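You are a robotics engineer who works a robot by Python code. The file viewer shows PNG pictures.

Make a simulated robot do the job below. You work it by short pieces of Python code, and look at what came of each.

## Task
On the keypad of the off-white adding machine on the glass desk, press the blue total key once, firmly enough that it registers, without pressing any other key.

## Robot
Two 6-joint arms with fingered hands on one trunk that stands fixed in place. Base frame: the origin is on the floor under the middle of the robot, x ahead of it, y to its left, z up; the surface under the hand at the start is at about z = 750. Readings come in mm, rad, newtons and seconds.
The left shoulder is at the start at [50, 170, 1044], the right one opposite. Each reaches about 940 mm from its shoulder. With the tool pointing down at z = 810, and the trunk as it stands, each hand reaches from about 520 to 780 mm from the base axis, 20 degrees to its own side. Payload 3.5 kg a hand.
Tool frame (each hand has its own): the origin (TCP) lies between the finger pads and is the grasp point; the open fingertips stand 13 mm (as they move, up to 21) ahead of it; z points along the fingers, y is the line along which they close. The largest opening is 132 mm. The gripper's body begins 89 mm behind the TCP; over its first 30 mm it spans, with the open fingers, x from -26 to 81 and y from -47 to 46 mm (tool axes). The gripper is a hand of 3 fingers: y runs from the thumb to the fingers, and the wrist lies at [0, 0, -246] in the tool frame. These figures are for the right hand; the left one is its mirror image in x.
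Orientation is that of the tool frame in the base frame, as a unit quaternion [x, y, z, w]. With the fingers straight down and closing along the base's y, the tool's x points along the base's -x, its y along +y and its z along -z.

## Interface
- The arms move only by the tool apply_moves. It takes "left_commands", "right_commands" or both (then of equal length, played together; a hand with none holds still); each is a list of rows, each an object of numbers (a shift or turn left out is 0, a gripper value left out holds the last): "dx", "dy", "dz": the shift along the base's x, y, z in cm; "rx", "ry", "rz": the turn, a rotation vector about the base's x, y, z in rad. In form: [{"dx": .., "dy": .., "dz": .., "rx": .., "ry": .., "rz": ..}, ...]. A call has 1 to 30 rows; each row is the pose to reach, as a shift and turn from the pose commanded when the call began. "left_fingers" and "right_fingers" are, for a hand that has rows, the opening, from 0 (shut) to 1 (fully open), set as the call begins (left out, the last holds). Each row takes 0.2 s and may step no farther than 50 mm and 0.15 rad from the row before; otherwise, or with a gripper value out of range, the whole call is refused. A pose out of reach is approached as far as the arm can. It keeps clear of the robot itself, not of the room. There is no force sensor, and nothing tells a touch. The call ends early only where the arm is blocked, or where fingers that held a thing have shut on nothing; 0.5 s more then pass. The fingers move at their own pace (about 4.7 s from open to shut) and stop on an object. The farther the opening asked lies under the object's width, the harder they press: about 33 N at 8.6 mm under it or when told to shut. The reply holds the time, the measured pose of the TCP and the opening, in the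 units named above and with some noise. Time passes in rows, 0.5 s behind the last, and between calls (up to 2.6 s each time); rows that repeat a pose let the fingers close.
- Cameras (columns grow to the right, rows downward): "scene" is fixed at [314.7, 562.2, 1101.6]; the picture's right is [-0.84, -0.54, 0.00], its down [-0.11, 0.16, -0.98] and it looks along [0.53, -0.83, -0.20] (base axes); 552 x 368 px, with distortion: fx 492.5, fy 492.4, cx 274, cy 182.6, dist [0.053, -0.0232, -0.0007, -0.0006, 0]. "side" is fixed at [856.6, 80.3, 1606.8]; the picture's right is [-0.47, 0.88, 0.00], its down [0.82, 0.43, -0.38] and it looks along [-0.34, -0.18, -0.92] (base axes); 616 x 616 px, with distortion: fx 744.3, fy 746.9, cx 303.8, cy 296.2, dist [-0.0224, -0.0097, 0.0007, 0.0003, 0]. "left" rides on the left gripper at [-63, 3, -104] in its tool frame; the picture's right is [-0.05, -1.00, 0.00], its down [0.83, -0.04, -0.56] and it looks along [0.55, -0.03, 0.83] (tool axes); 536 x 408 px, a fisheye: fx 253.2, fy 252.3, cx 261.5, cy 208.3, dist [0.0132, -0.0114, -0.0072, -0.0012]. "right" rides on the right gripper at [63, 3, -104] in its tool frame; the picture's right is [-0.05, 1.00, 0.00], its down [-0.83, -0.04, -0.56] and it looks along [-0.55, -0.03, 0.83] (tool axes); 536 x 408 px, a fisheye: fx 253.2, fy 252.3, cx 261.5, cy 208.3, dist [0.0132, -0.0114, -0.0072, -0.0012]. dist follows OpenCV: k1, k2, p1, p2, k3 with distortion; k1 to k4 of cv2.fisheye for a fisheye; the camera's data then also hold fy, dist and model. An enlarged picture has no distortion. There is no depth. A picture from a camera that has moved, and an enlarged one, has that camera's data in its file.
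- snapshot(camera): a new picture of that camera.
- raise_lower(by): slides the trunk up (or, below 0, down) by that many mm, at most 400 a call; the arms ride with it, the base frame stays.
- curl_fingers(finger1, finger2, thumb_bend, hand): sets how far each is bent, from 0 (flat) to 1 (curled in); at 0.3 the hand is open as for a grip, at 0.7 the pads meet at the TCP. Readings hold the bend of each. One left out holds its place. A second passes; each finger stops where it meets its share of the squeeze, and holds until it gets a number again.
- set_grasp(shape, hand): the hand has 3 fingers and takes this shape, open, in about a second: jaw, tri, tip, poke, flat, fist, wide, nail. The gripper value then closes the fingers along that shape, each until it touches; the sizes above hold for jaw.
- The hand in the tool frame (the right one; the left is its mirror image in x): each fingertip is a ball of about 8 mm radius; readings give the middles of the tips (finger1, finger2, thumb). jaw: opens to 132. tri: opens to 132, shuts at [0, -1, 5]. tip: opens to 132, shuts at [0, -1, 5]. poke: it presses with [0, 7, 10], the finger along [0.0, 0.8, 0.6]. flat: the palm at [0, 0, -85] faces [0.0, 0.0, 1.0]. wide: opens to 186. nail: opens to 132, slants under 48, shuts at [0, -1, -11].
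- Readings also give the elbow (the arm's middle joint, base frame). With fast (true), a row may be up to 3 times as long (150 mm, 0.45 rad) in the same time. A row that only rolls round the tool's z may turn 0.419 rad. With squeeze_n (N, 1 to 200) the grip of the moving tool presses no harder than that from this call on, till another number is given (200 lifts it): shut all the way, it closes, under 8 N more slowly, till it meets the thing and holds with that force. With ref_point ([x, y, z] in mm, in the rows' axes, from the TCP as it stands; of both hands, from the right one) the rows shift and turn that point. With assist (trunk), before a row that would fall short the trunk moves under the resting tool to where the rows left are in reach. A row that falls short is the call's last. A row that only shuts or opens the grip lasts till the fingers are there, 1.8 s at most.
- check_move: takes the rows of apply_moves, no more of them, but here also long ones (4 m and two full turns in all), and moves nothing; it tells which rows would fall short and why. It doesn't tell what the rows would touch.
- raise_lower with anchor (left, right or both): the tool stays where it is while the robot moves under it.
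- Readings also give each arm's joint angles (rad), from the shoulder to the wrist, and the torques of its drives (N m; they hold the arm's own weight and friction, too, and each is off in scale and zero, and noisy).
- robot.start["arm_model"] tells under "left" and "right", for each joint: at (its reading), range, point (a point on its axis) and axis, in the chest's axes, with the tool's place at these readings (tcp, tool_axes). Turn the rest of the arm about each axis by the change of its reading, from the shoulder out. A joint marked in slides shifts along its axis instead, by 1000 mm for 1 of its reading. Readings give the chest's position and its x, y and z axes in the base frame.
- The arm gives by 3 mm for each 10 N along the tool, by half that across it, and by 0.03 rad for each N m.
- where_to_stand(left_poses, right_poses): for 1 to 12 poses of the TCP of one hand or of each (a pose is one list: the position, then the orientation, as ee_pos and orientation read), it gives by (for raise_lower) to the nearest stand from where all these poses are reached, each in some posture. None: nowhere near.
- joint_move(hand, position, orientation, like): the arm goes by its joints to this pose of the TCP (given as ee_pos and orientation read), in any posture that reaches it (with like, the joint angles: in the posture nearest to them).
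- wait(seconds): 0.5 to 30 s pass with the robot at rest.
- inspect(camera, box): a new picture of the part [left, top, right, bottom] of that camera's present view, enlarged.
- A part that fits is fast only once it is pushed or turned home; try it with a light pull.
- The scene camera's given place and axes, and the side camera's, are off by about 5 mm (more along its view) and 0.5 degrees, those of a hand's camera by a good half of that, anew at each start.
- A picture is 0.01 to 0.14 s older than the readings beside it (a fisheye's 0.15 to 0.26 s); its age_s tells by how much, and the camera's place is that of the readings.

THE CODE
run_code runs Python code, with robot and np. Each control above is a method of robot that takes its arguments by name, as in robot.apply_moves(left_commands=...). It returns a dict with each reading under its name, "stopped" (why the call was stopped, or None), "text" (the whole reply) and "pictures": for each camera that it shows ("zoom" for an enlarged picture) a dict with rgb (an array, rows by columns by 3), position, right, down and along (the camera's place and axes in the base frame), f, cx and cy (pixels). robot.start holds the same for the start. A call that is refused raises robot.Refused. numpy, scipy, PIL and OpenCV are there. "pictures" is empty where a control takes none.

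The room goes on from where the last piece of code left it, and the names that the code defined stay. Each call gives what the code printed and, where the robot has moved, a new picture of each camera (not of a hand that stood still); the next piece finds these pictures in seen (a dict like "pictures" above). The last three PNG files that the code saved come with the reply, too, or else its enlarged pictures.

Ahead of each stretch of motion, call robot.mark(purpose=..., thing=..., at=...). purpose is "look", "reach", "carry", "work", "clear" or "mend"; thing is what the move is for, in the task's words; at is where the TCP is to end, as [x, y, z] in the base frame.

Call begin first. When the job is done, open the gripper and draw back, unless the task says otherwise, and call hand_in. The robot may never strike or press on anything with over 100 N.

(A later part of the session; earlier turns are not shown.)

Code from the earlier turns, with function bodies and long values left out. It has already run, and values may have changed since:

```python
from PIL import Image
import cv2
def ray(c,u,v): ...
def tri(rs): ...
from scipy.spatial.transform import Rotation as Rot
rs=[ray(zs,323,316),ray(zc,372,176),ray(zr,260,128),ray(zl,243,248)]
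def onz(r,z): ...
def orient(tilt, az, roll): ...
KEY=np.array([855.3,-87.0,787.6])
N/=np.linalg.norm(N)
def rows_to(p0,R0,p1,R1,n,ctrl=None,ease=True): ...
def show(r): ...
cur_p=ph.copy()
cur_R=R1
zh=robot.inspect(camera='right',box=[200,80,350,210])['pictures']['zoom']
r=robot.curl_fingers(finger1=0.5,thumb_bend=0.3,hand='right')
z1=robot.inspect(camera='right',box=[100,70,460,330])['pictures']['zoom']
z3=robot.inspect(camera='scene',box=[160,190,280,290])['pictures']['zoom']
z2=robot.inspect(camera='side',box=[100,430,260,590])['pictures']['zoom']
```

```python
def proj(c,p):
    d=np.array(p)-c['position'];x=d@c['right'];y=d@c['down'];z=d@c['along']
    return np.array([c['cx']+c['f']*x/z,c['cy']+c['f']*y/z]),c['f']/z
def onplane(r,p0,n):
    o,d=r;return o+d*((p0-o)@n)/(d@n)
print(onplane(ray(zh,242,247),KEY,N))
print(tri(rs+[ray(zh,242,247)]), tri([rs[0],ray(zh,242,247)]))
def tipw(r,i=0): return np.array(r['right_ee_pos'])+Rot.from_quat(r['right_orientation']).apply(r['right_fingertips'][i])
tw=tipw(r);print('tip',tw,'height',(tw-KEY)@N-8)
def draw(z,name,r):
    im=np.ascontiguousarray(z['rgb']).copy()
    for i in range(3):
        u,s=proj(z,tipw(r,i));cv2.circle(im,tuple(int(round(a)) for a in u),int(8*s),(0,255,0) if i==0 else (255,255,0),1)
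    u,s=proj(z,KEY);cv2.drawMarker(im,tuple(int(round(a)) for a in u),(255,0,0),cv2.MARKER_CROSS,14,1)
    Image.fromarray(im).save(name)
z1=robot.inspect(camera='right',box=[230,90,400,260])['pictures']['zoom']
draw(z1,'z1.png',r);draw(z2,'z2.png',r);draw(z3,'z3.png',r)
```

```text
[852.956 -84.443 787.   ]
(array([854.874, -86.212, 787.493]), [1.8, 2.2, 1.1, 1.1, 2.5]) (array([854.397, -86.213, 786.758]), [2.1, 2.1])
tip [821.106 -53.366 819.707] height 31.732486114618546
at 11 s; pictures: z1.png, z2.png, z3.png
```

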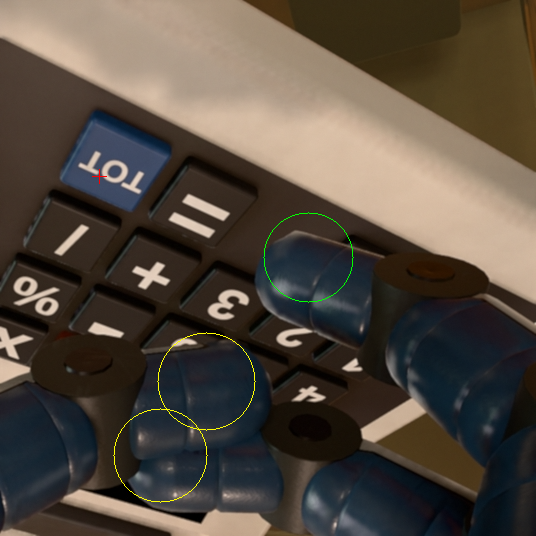

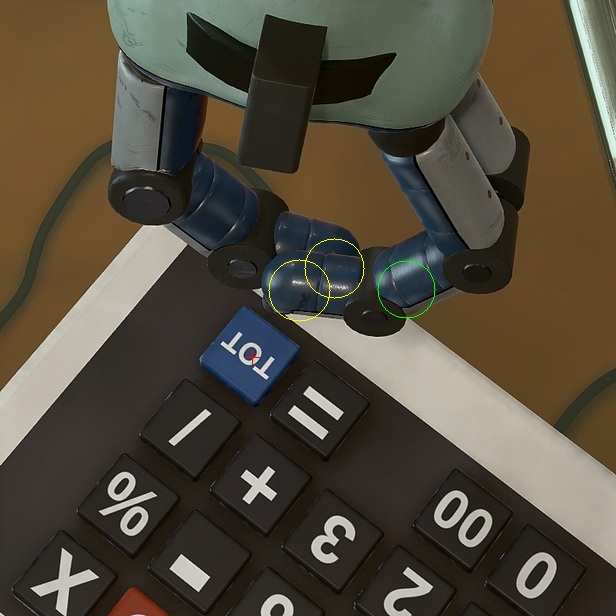

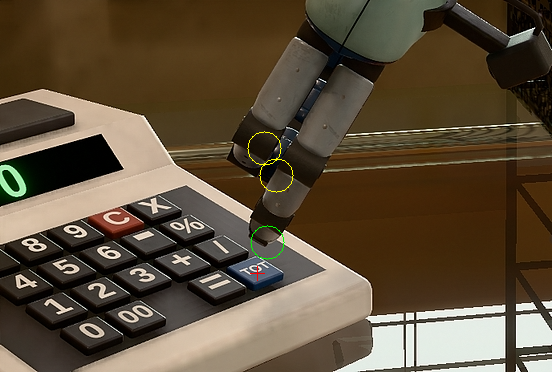

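```python
KEY=np.array([854.5,-86.3,787.4])
TIP=np.array([12,41,8.])
p1=KEY+N*(8+16)-cur_R.apply(TIP)
print(p1-cur_p)
robot.mark(purpose='reach',thing='blue total key',at=[float(x) for x in np.round(p1,1)])
r=robot.apply_moves(right_commands=rows_to(cur_p,cur_R,p1,cur_R,6));cur_p=p1
show(r);tw=tipw(r);h=(tw-KEY)@N;print('tip',tw,'gap',h-8,'lateral',tw-h*N-KEY)
def views(r):
    global z1,z2,z3
    z1=robot.inspect(camera='right',box=[260,80,420,230])['pictures']['zoom']
    z3=robot.inspect(camera='scene',box=[170,215,262,280])['pictures']['zoom']
    z2=robot.inspect(camera='left',box=[400,0,470,60])['pictures']['zoom']
    draw(z1,'z1.png',r);draw(z2,'z2.png',r);draw(z3,'z3.png',r)
views(r)
```

```text
[ 25.769 -32.715  -7.583]
time_s: 12.5
right_ee_pos: [867.5, -118.6, 829.4]
right_orientation: [-0.192, 0.94, -0.042, 0.278]
right_opening: 15.9
right_shape: fingers
right_bend: [0.5, 0.75, 0.97]
right_fingertips: [[12.5, 39.9, 4.9], [-12.1, 12.4, -17.8], [0.3, 19.6, -14.9]]
right_joint angles: [-0.066, 1.555, 0.0, 0.267, -0.01, -0.983, -1.904]
right_joint torques: [0.34, 15.85, 0.94, -1.73, -0.34, 0.8, 0.0]
right_elbow: [635.1, -132.3, 1036.6]
right joints allow a turn about the tool's z of: [4.887, -1.047]
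trunk travel left (down, up): [-529.0, 181.0]
chest position: [1.1, 2.0, 1049.1]
chest axes: [[1.0, 0.0, -0.0005], [0.0, 1.0, -0.0001], [0.0005, 0.0001, 1.0]] None
tip [847.019 -86.454 811.527] gap 17.171318192831144 lateral [-1.918 -0.808 -0.413]
at 12 s; pictures: scene, right, side, z1.png, z2.png, z3.png
```

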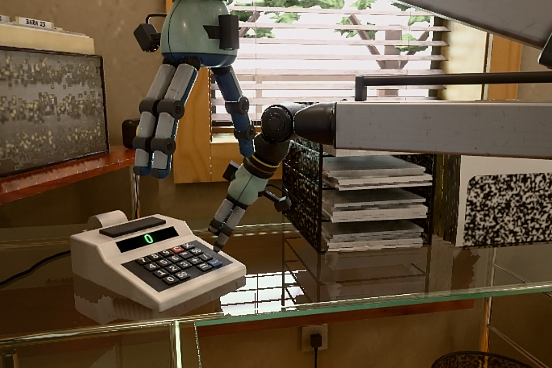

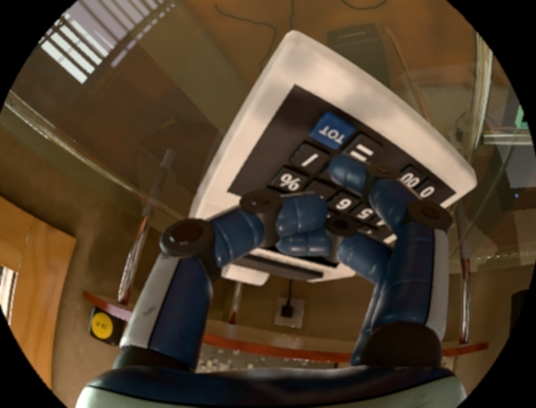

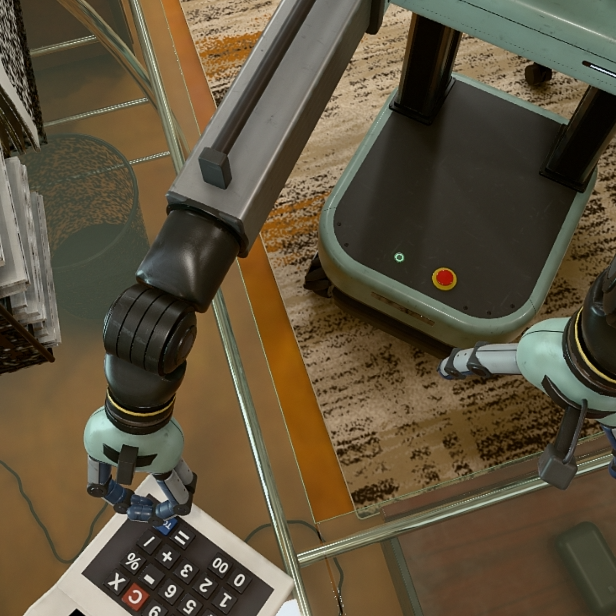

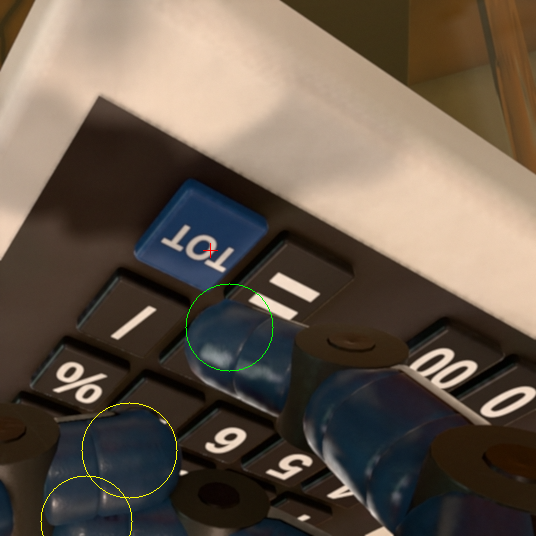

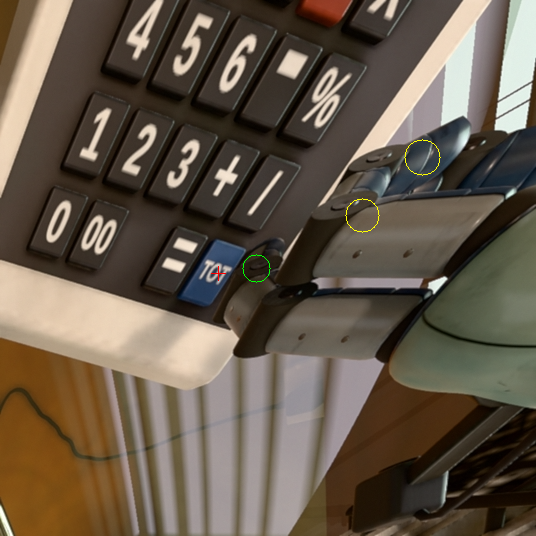

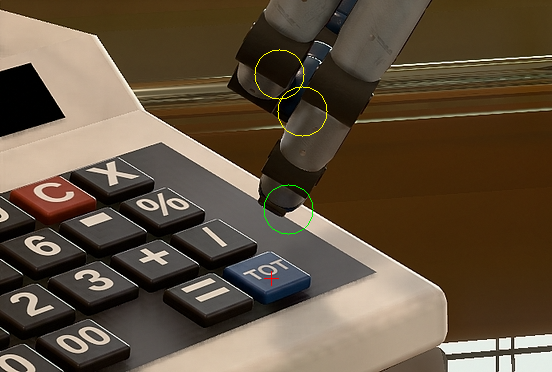

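```python
a=robot.inspect(camera='right',box=[300,100,400,205])['pictures']['zoom']
b=robot.inspect(camera='left',box=[410,10,460,50])['pictures']['zoom']
c=robot.inspect(camera='scene',box=[190,230,245,275])['pictures']['zoom']
for n,z in (('a',a),('b',b),('c',c)):
    print(n,proj(z,KEY),proj(z,tw));Image.fromarray((255*(z['rgb']/255.)**0.7).astype(np.uint8)).save(n+'.png')
```

```text
a (array([170.714, 221.976]), np.float64(7.949488073465628)) (array([201.708, 347.777]), np.float64(9.06812114921558))
b (array([197.365, 290.743]), np.float64(1.845259235851071)) (array([237.82 , 285.104]), np.float64(1.9931559580401461))
c (array([256.247, 277.79 ]), np.float64(4.625639172946867)) (array([281.315, 177.36 ]), np.float64(4.670812215442358))
at 12 s; pictures: a.png, b.png, c.png
```

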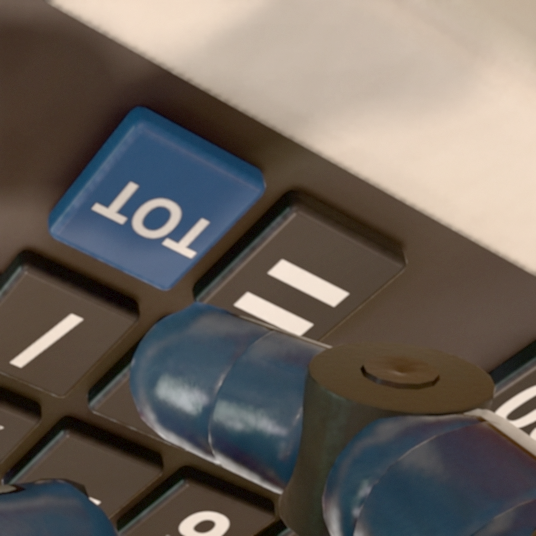

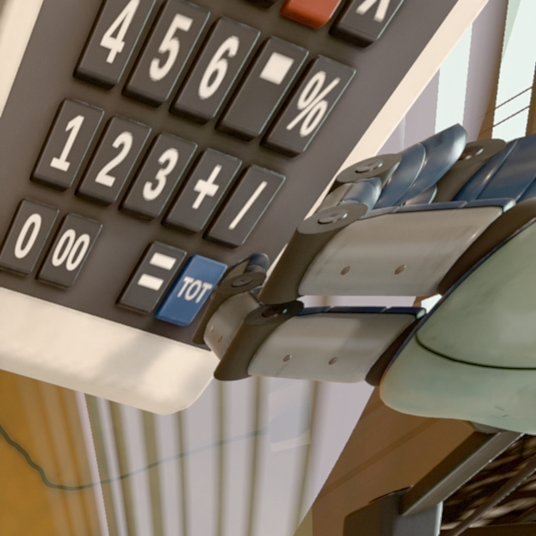

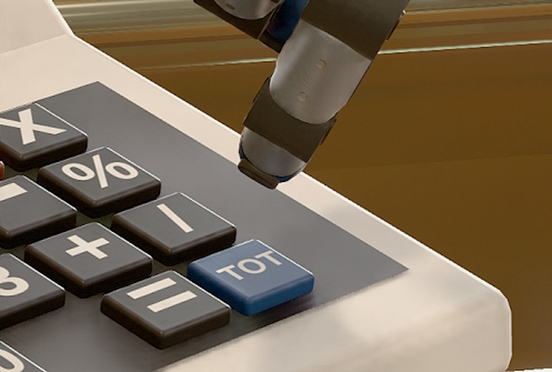

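```python
for use in ((0,2),(0,1,2)):
    kk=[ray(a,153,218),ray(b,194,291),ray(c,251,266)];tt=[ray(a,200,372),ray(b,247,275),ray(c,272,153)]
    k,ek=tri([kk[i] for i in use]);t,et=tri([tt[i] for i in use]);h=(t-k)@N
    print(k,ek,t,et,'gap',h-8,'lat',t-k-h*N)
print(robot.check_move(right_commands=rows_to(cur_p,cur_R,cur_p-N*30,cur_R,4))['text'])
```

```text
[856.226 -88.063 788.006] [1.4, 1.4] [848.243 -86.147 815.583] [1.4, 1.4] gap 20.699442009107006 lat [-1.641  1.171 -0.403]
[855.78  -87.024 787.246] [1.3, 2.1, 2.3] [848.478 -85.858 815.328] [1.4, 0.5, 1.5] gap 21.022248124203067 lat [-0.888  0.411 -0.212]
every row is in reach
right fingertips at the last pose, as now bent (base frame): [[855.0, -87.0, 783.0], [870.0, -105.0, 820.0], [860.0, -103.0, 810.0]]
at 12 s; pictures: scene, side
```

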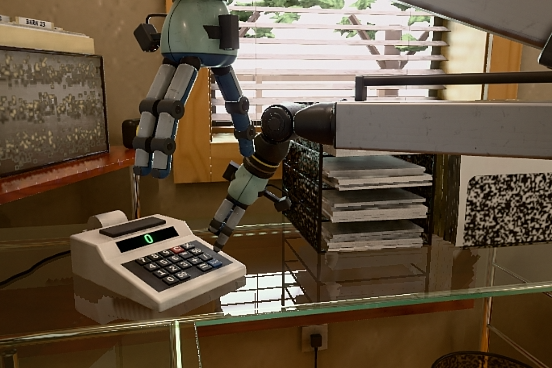

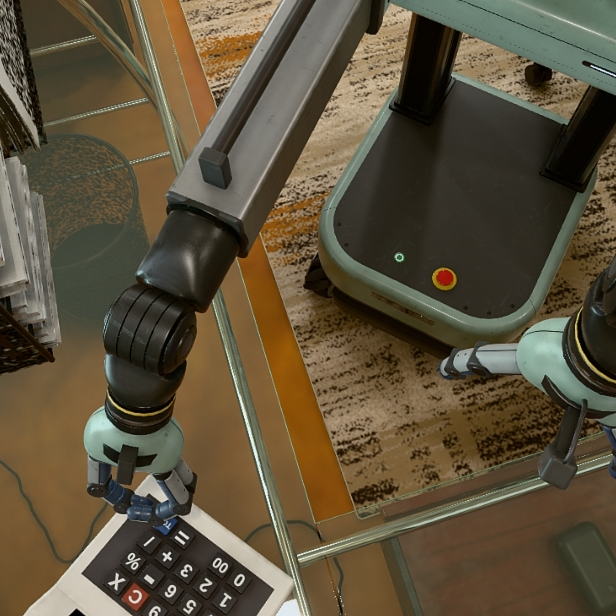

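```python
p_hover=cur_p.copy()
p1=cur_p-N*24.5+np.array([0.8,-1.2,0.2])
robot.mark(purpose='work',thing='blue total key',at=[float(x) for x in np.round(p1,1)])
r=robot.apply_moves(right_commands=rows_to(cur_p,cur_R,p1,cur_R,7));cur_p=p1
show(r);tw=tipw(r);h=(tw-KEY)@N;print('tip',tw,'gap',h-8,'lateral',tw-h*N-KEY)
def views2():
    a=robot.inspect(camera='right',box=[300,110,400,215])['pictures']['zoom']
    b=robot.inspect(camera='scene',box=[105,210,255,305])['pictures']['zoom']
    c=robot.inspect(camera='scene',box=[190,230,245,275])['pictures']['zoom']
    for n,z in (('a',a),('b',b),('c',c)):
        Image.fromarray((255*(z['rgb']/255.)**0.7).astype(np.uint8)).save(n+'.png')
views2()
```

```text
time_s: 14.4
right_ee_pos: [874.6, -119.4, 806.7]
right_orientation: [-0.191, 0.94, -0.041, 0.279]
right_opening: 16.6
right_shape: fingers
right_bend: [0.5, 0.75, 0.97]
right_fingertips: [[12.2, 40.9, 6.4], [-12.1, 12.4, -17.8], [0.3, 19.6, -14.9]]
right_joint angles: [-0.063, 1.524, 0.0, 0.272, -0.007, -0.951, -1.908]
right_joint torques: [0.15, 15.53, 1.08, -2.68, -0.23, 0.37, -0.04]
right_elbow: [638.3, -132.7, 1014.9]
right joints allow a turn about the tool's z of: [4.887, -1.047]
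trunk travel left (down, up): [-529.0, 181.0]
chest position: [0.9, 2.0, 1049.1]
chest axes: [[1.0, 0.0, -0.0003], [0.0, 1.0, -0.0001], [0.0003, 0.0001, 1.0]] None
tip [854.893 -86.096 787.593] gap -7.893217755309241 lateral [0.417 0.201 0.089]
at 14 s; pictures: scene, right, side, a.png, b.png, c.png
```

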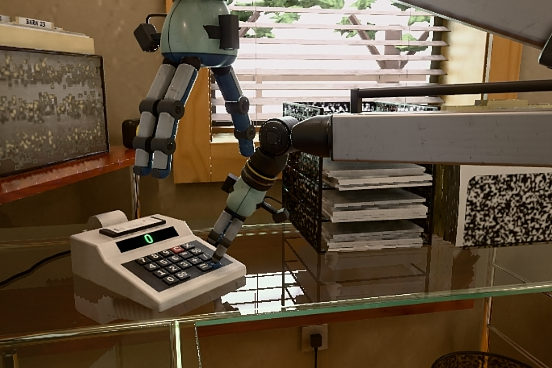

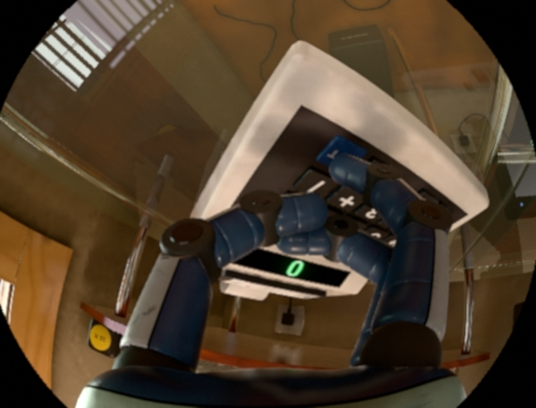

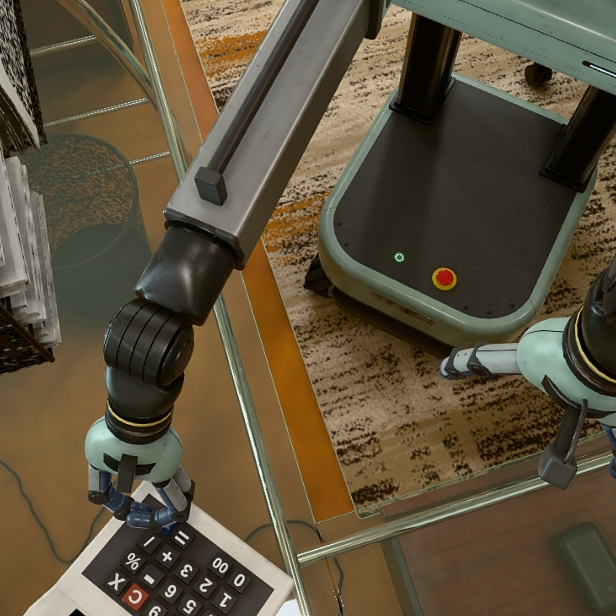

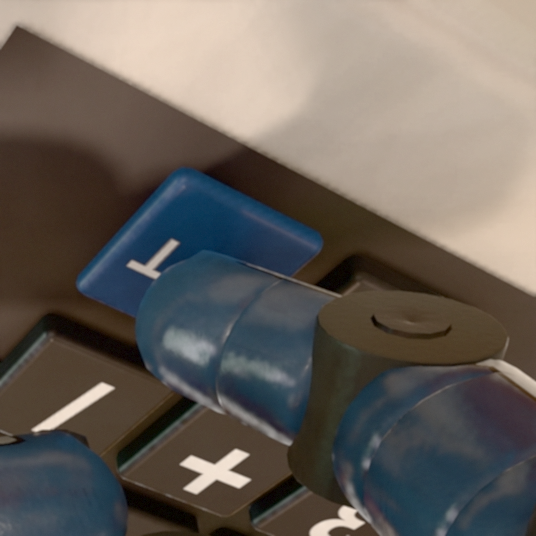

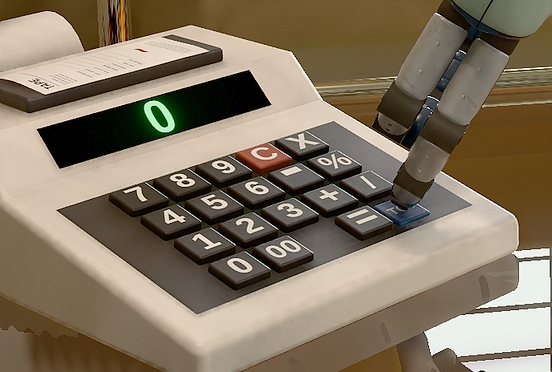

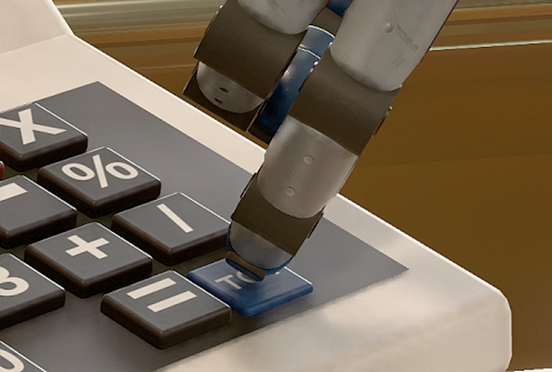

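```python
p1=np.array([785.,-115.,925.])
robot.mark(purpose='clear',thing='blue total key',at=[float(x) for x in p1])
r=robot.apply_moves(right_commands=rows_to(cur_p,cur_R,p1,cur_R,9,ctrl=cur_p+N*75));cur_p=p1
if r['stopped'] is None: r=robot.set_grasp(shape='jaw',hand='right')
show(r)
a=robot.inspect(camera='scene',box=[90,205,180,260])['pictures']['zoom']
b=robot.inspect(camera='side',box=[60,436,260,616])['pictures']['zoom']
c=robot.inspect(camera='scene',box=[120,220,260,310])['pictures']['zoom']
for n,z in (('a',a),('b',b),('c',c)): Image.fromarray(z['rgb']).save(n+'.png')
```

```text
time_s: 17.5
right_ee_pos: [786.2, -114.9, 925.1]
right_orientation: [-0.192, 0.94, -0.042, 0.279]
right_opening: 131.3
right_shape: jaw
right_bend: [0.31, 0.31, 0.21]
right_fingertips: [[11.8, 72.0, 6.0], [-12.3, 72.9, 5.5], [-0.4, -74.8, 5.3]]
right_joint angles: [-0.08, 1.709, 0.0, 0.19, -0.017, -1.136, -1.89]
right_joint torques: [0.29, 14.22, 1.24, 2.01, -0.25, 0.75, 0.13]
right_elbow: [554.3, -129.5, 1116.0]
trunk travel left (down, up): [-529.0, 181.0]
chest position: [1.0, 2.0, 1049.1]
chest axes: [[1.0, 0.0, -0.0004], [0.0, 1.0, -0.0001], [0.0004, 0.0001, 1.0]] None
at 18 s; pictures: scene, right, side, a.png, b.png, c.png
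```

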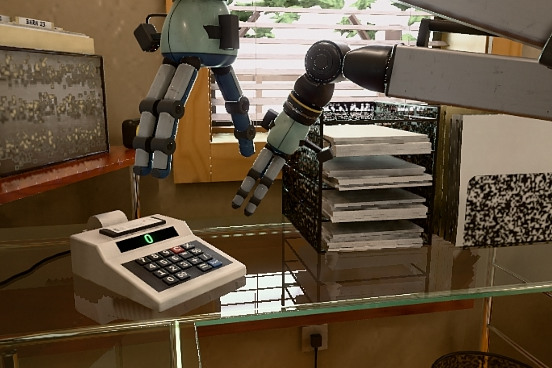

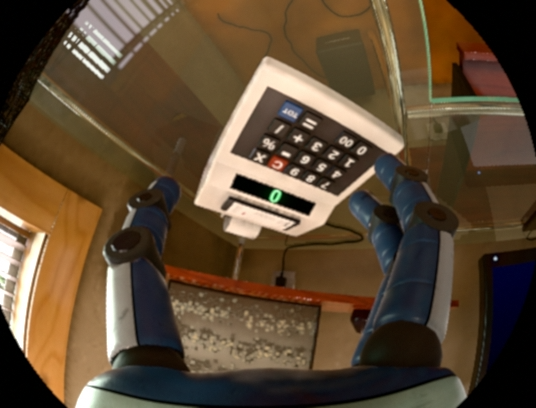

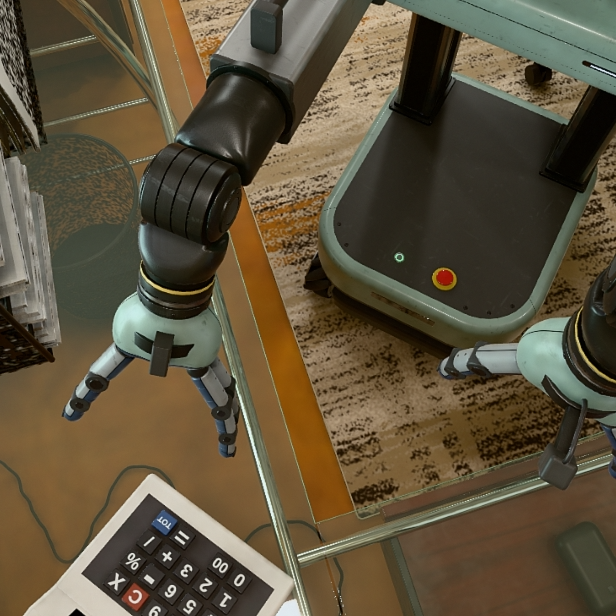

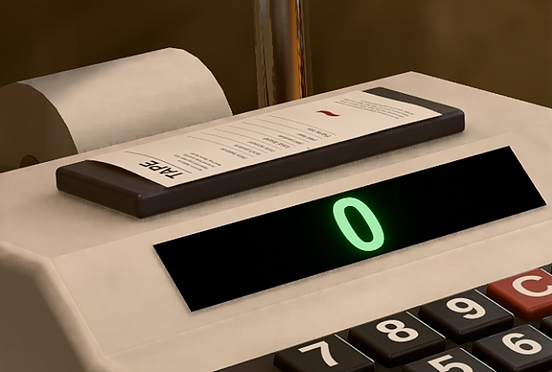

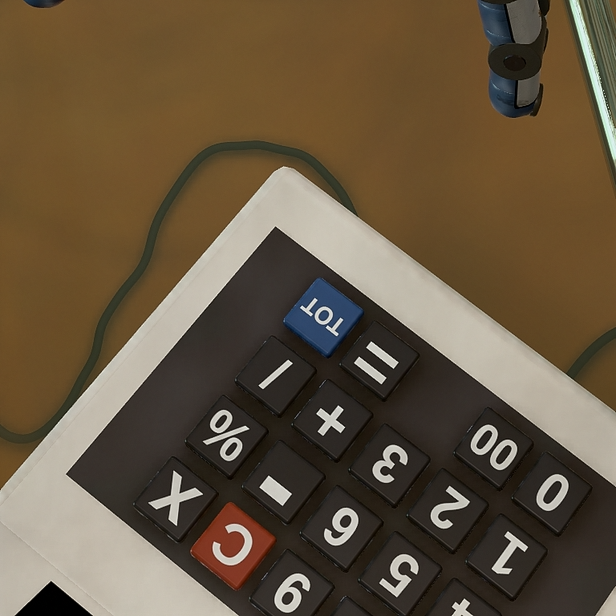

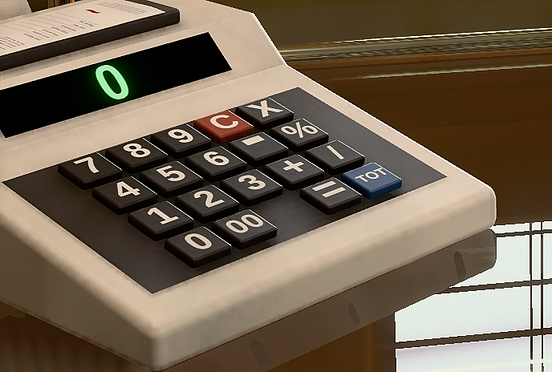

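Request:
hand_in()

```text
Handed in.
```

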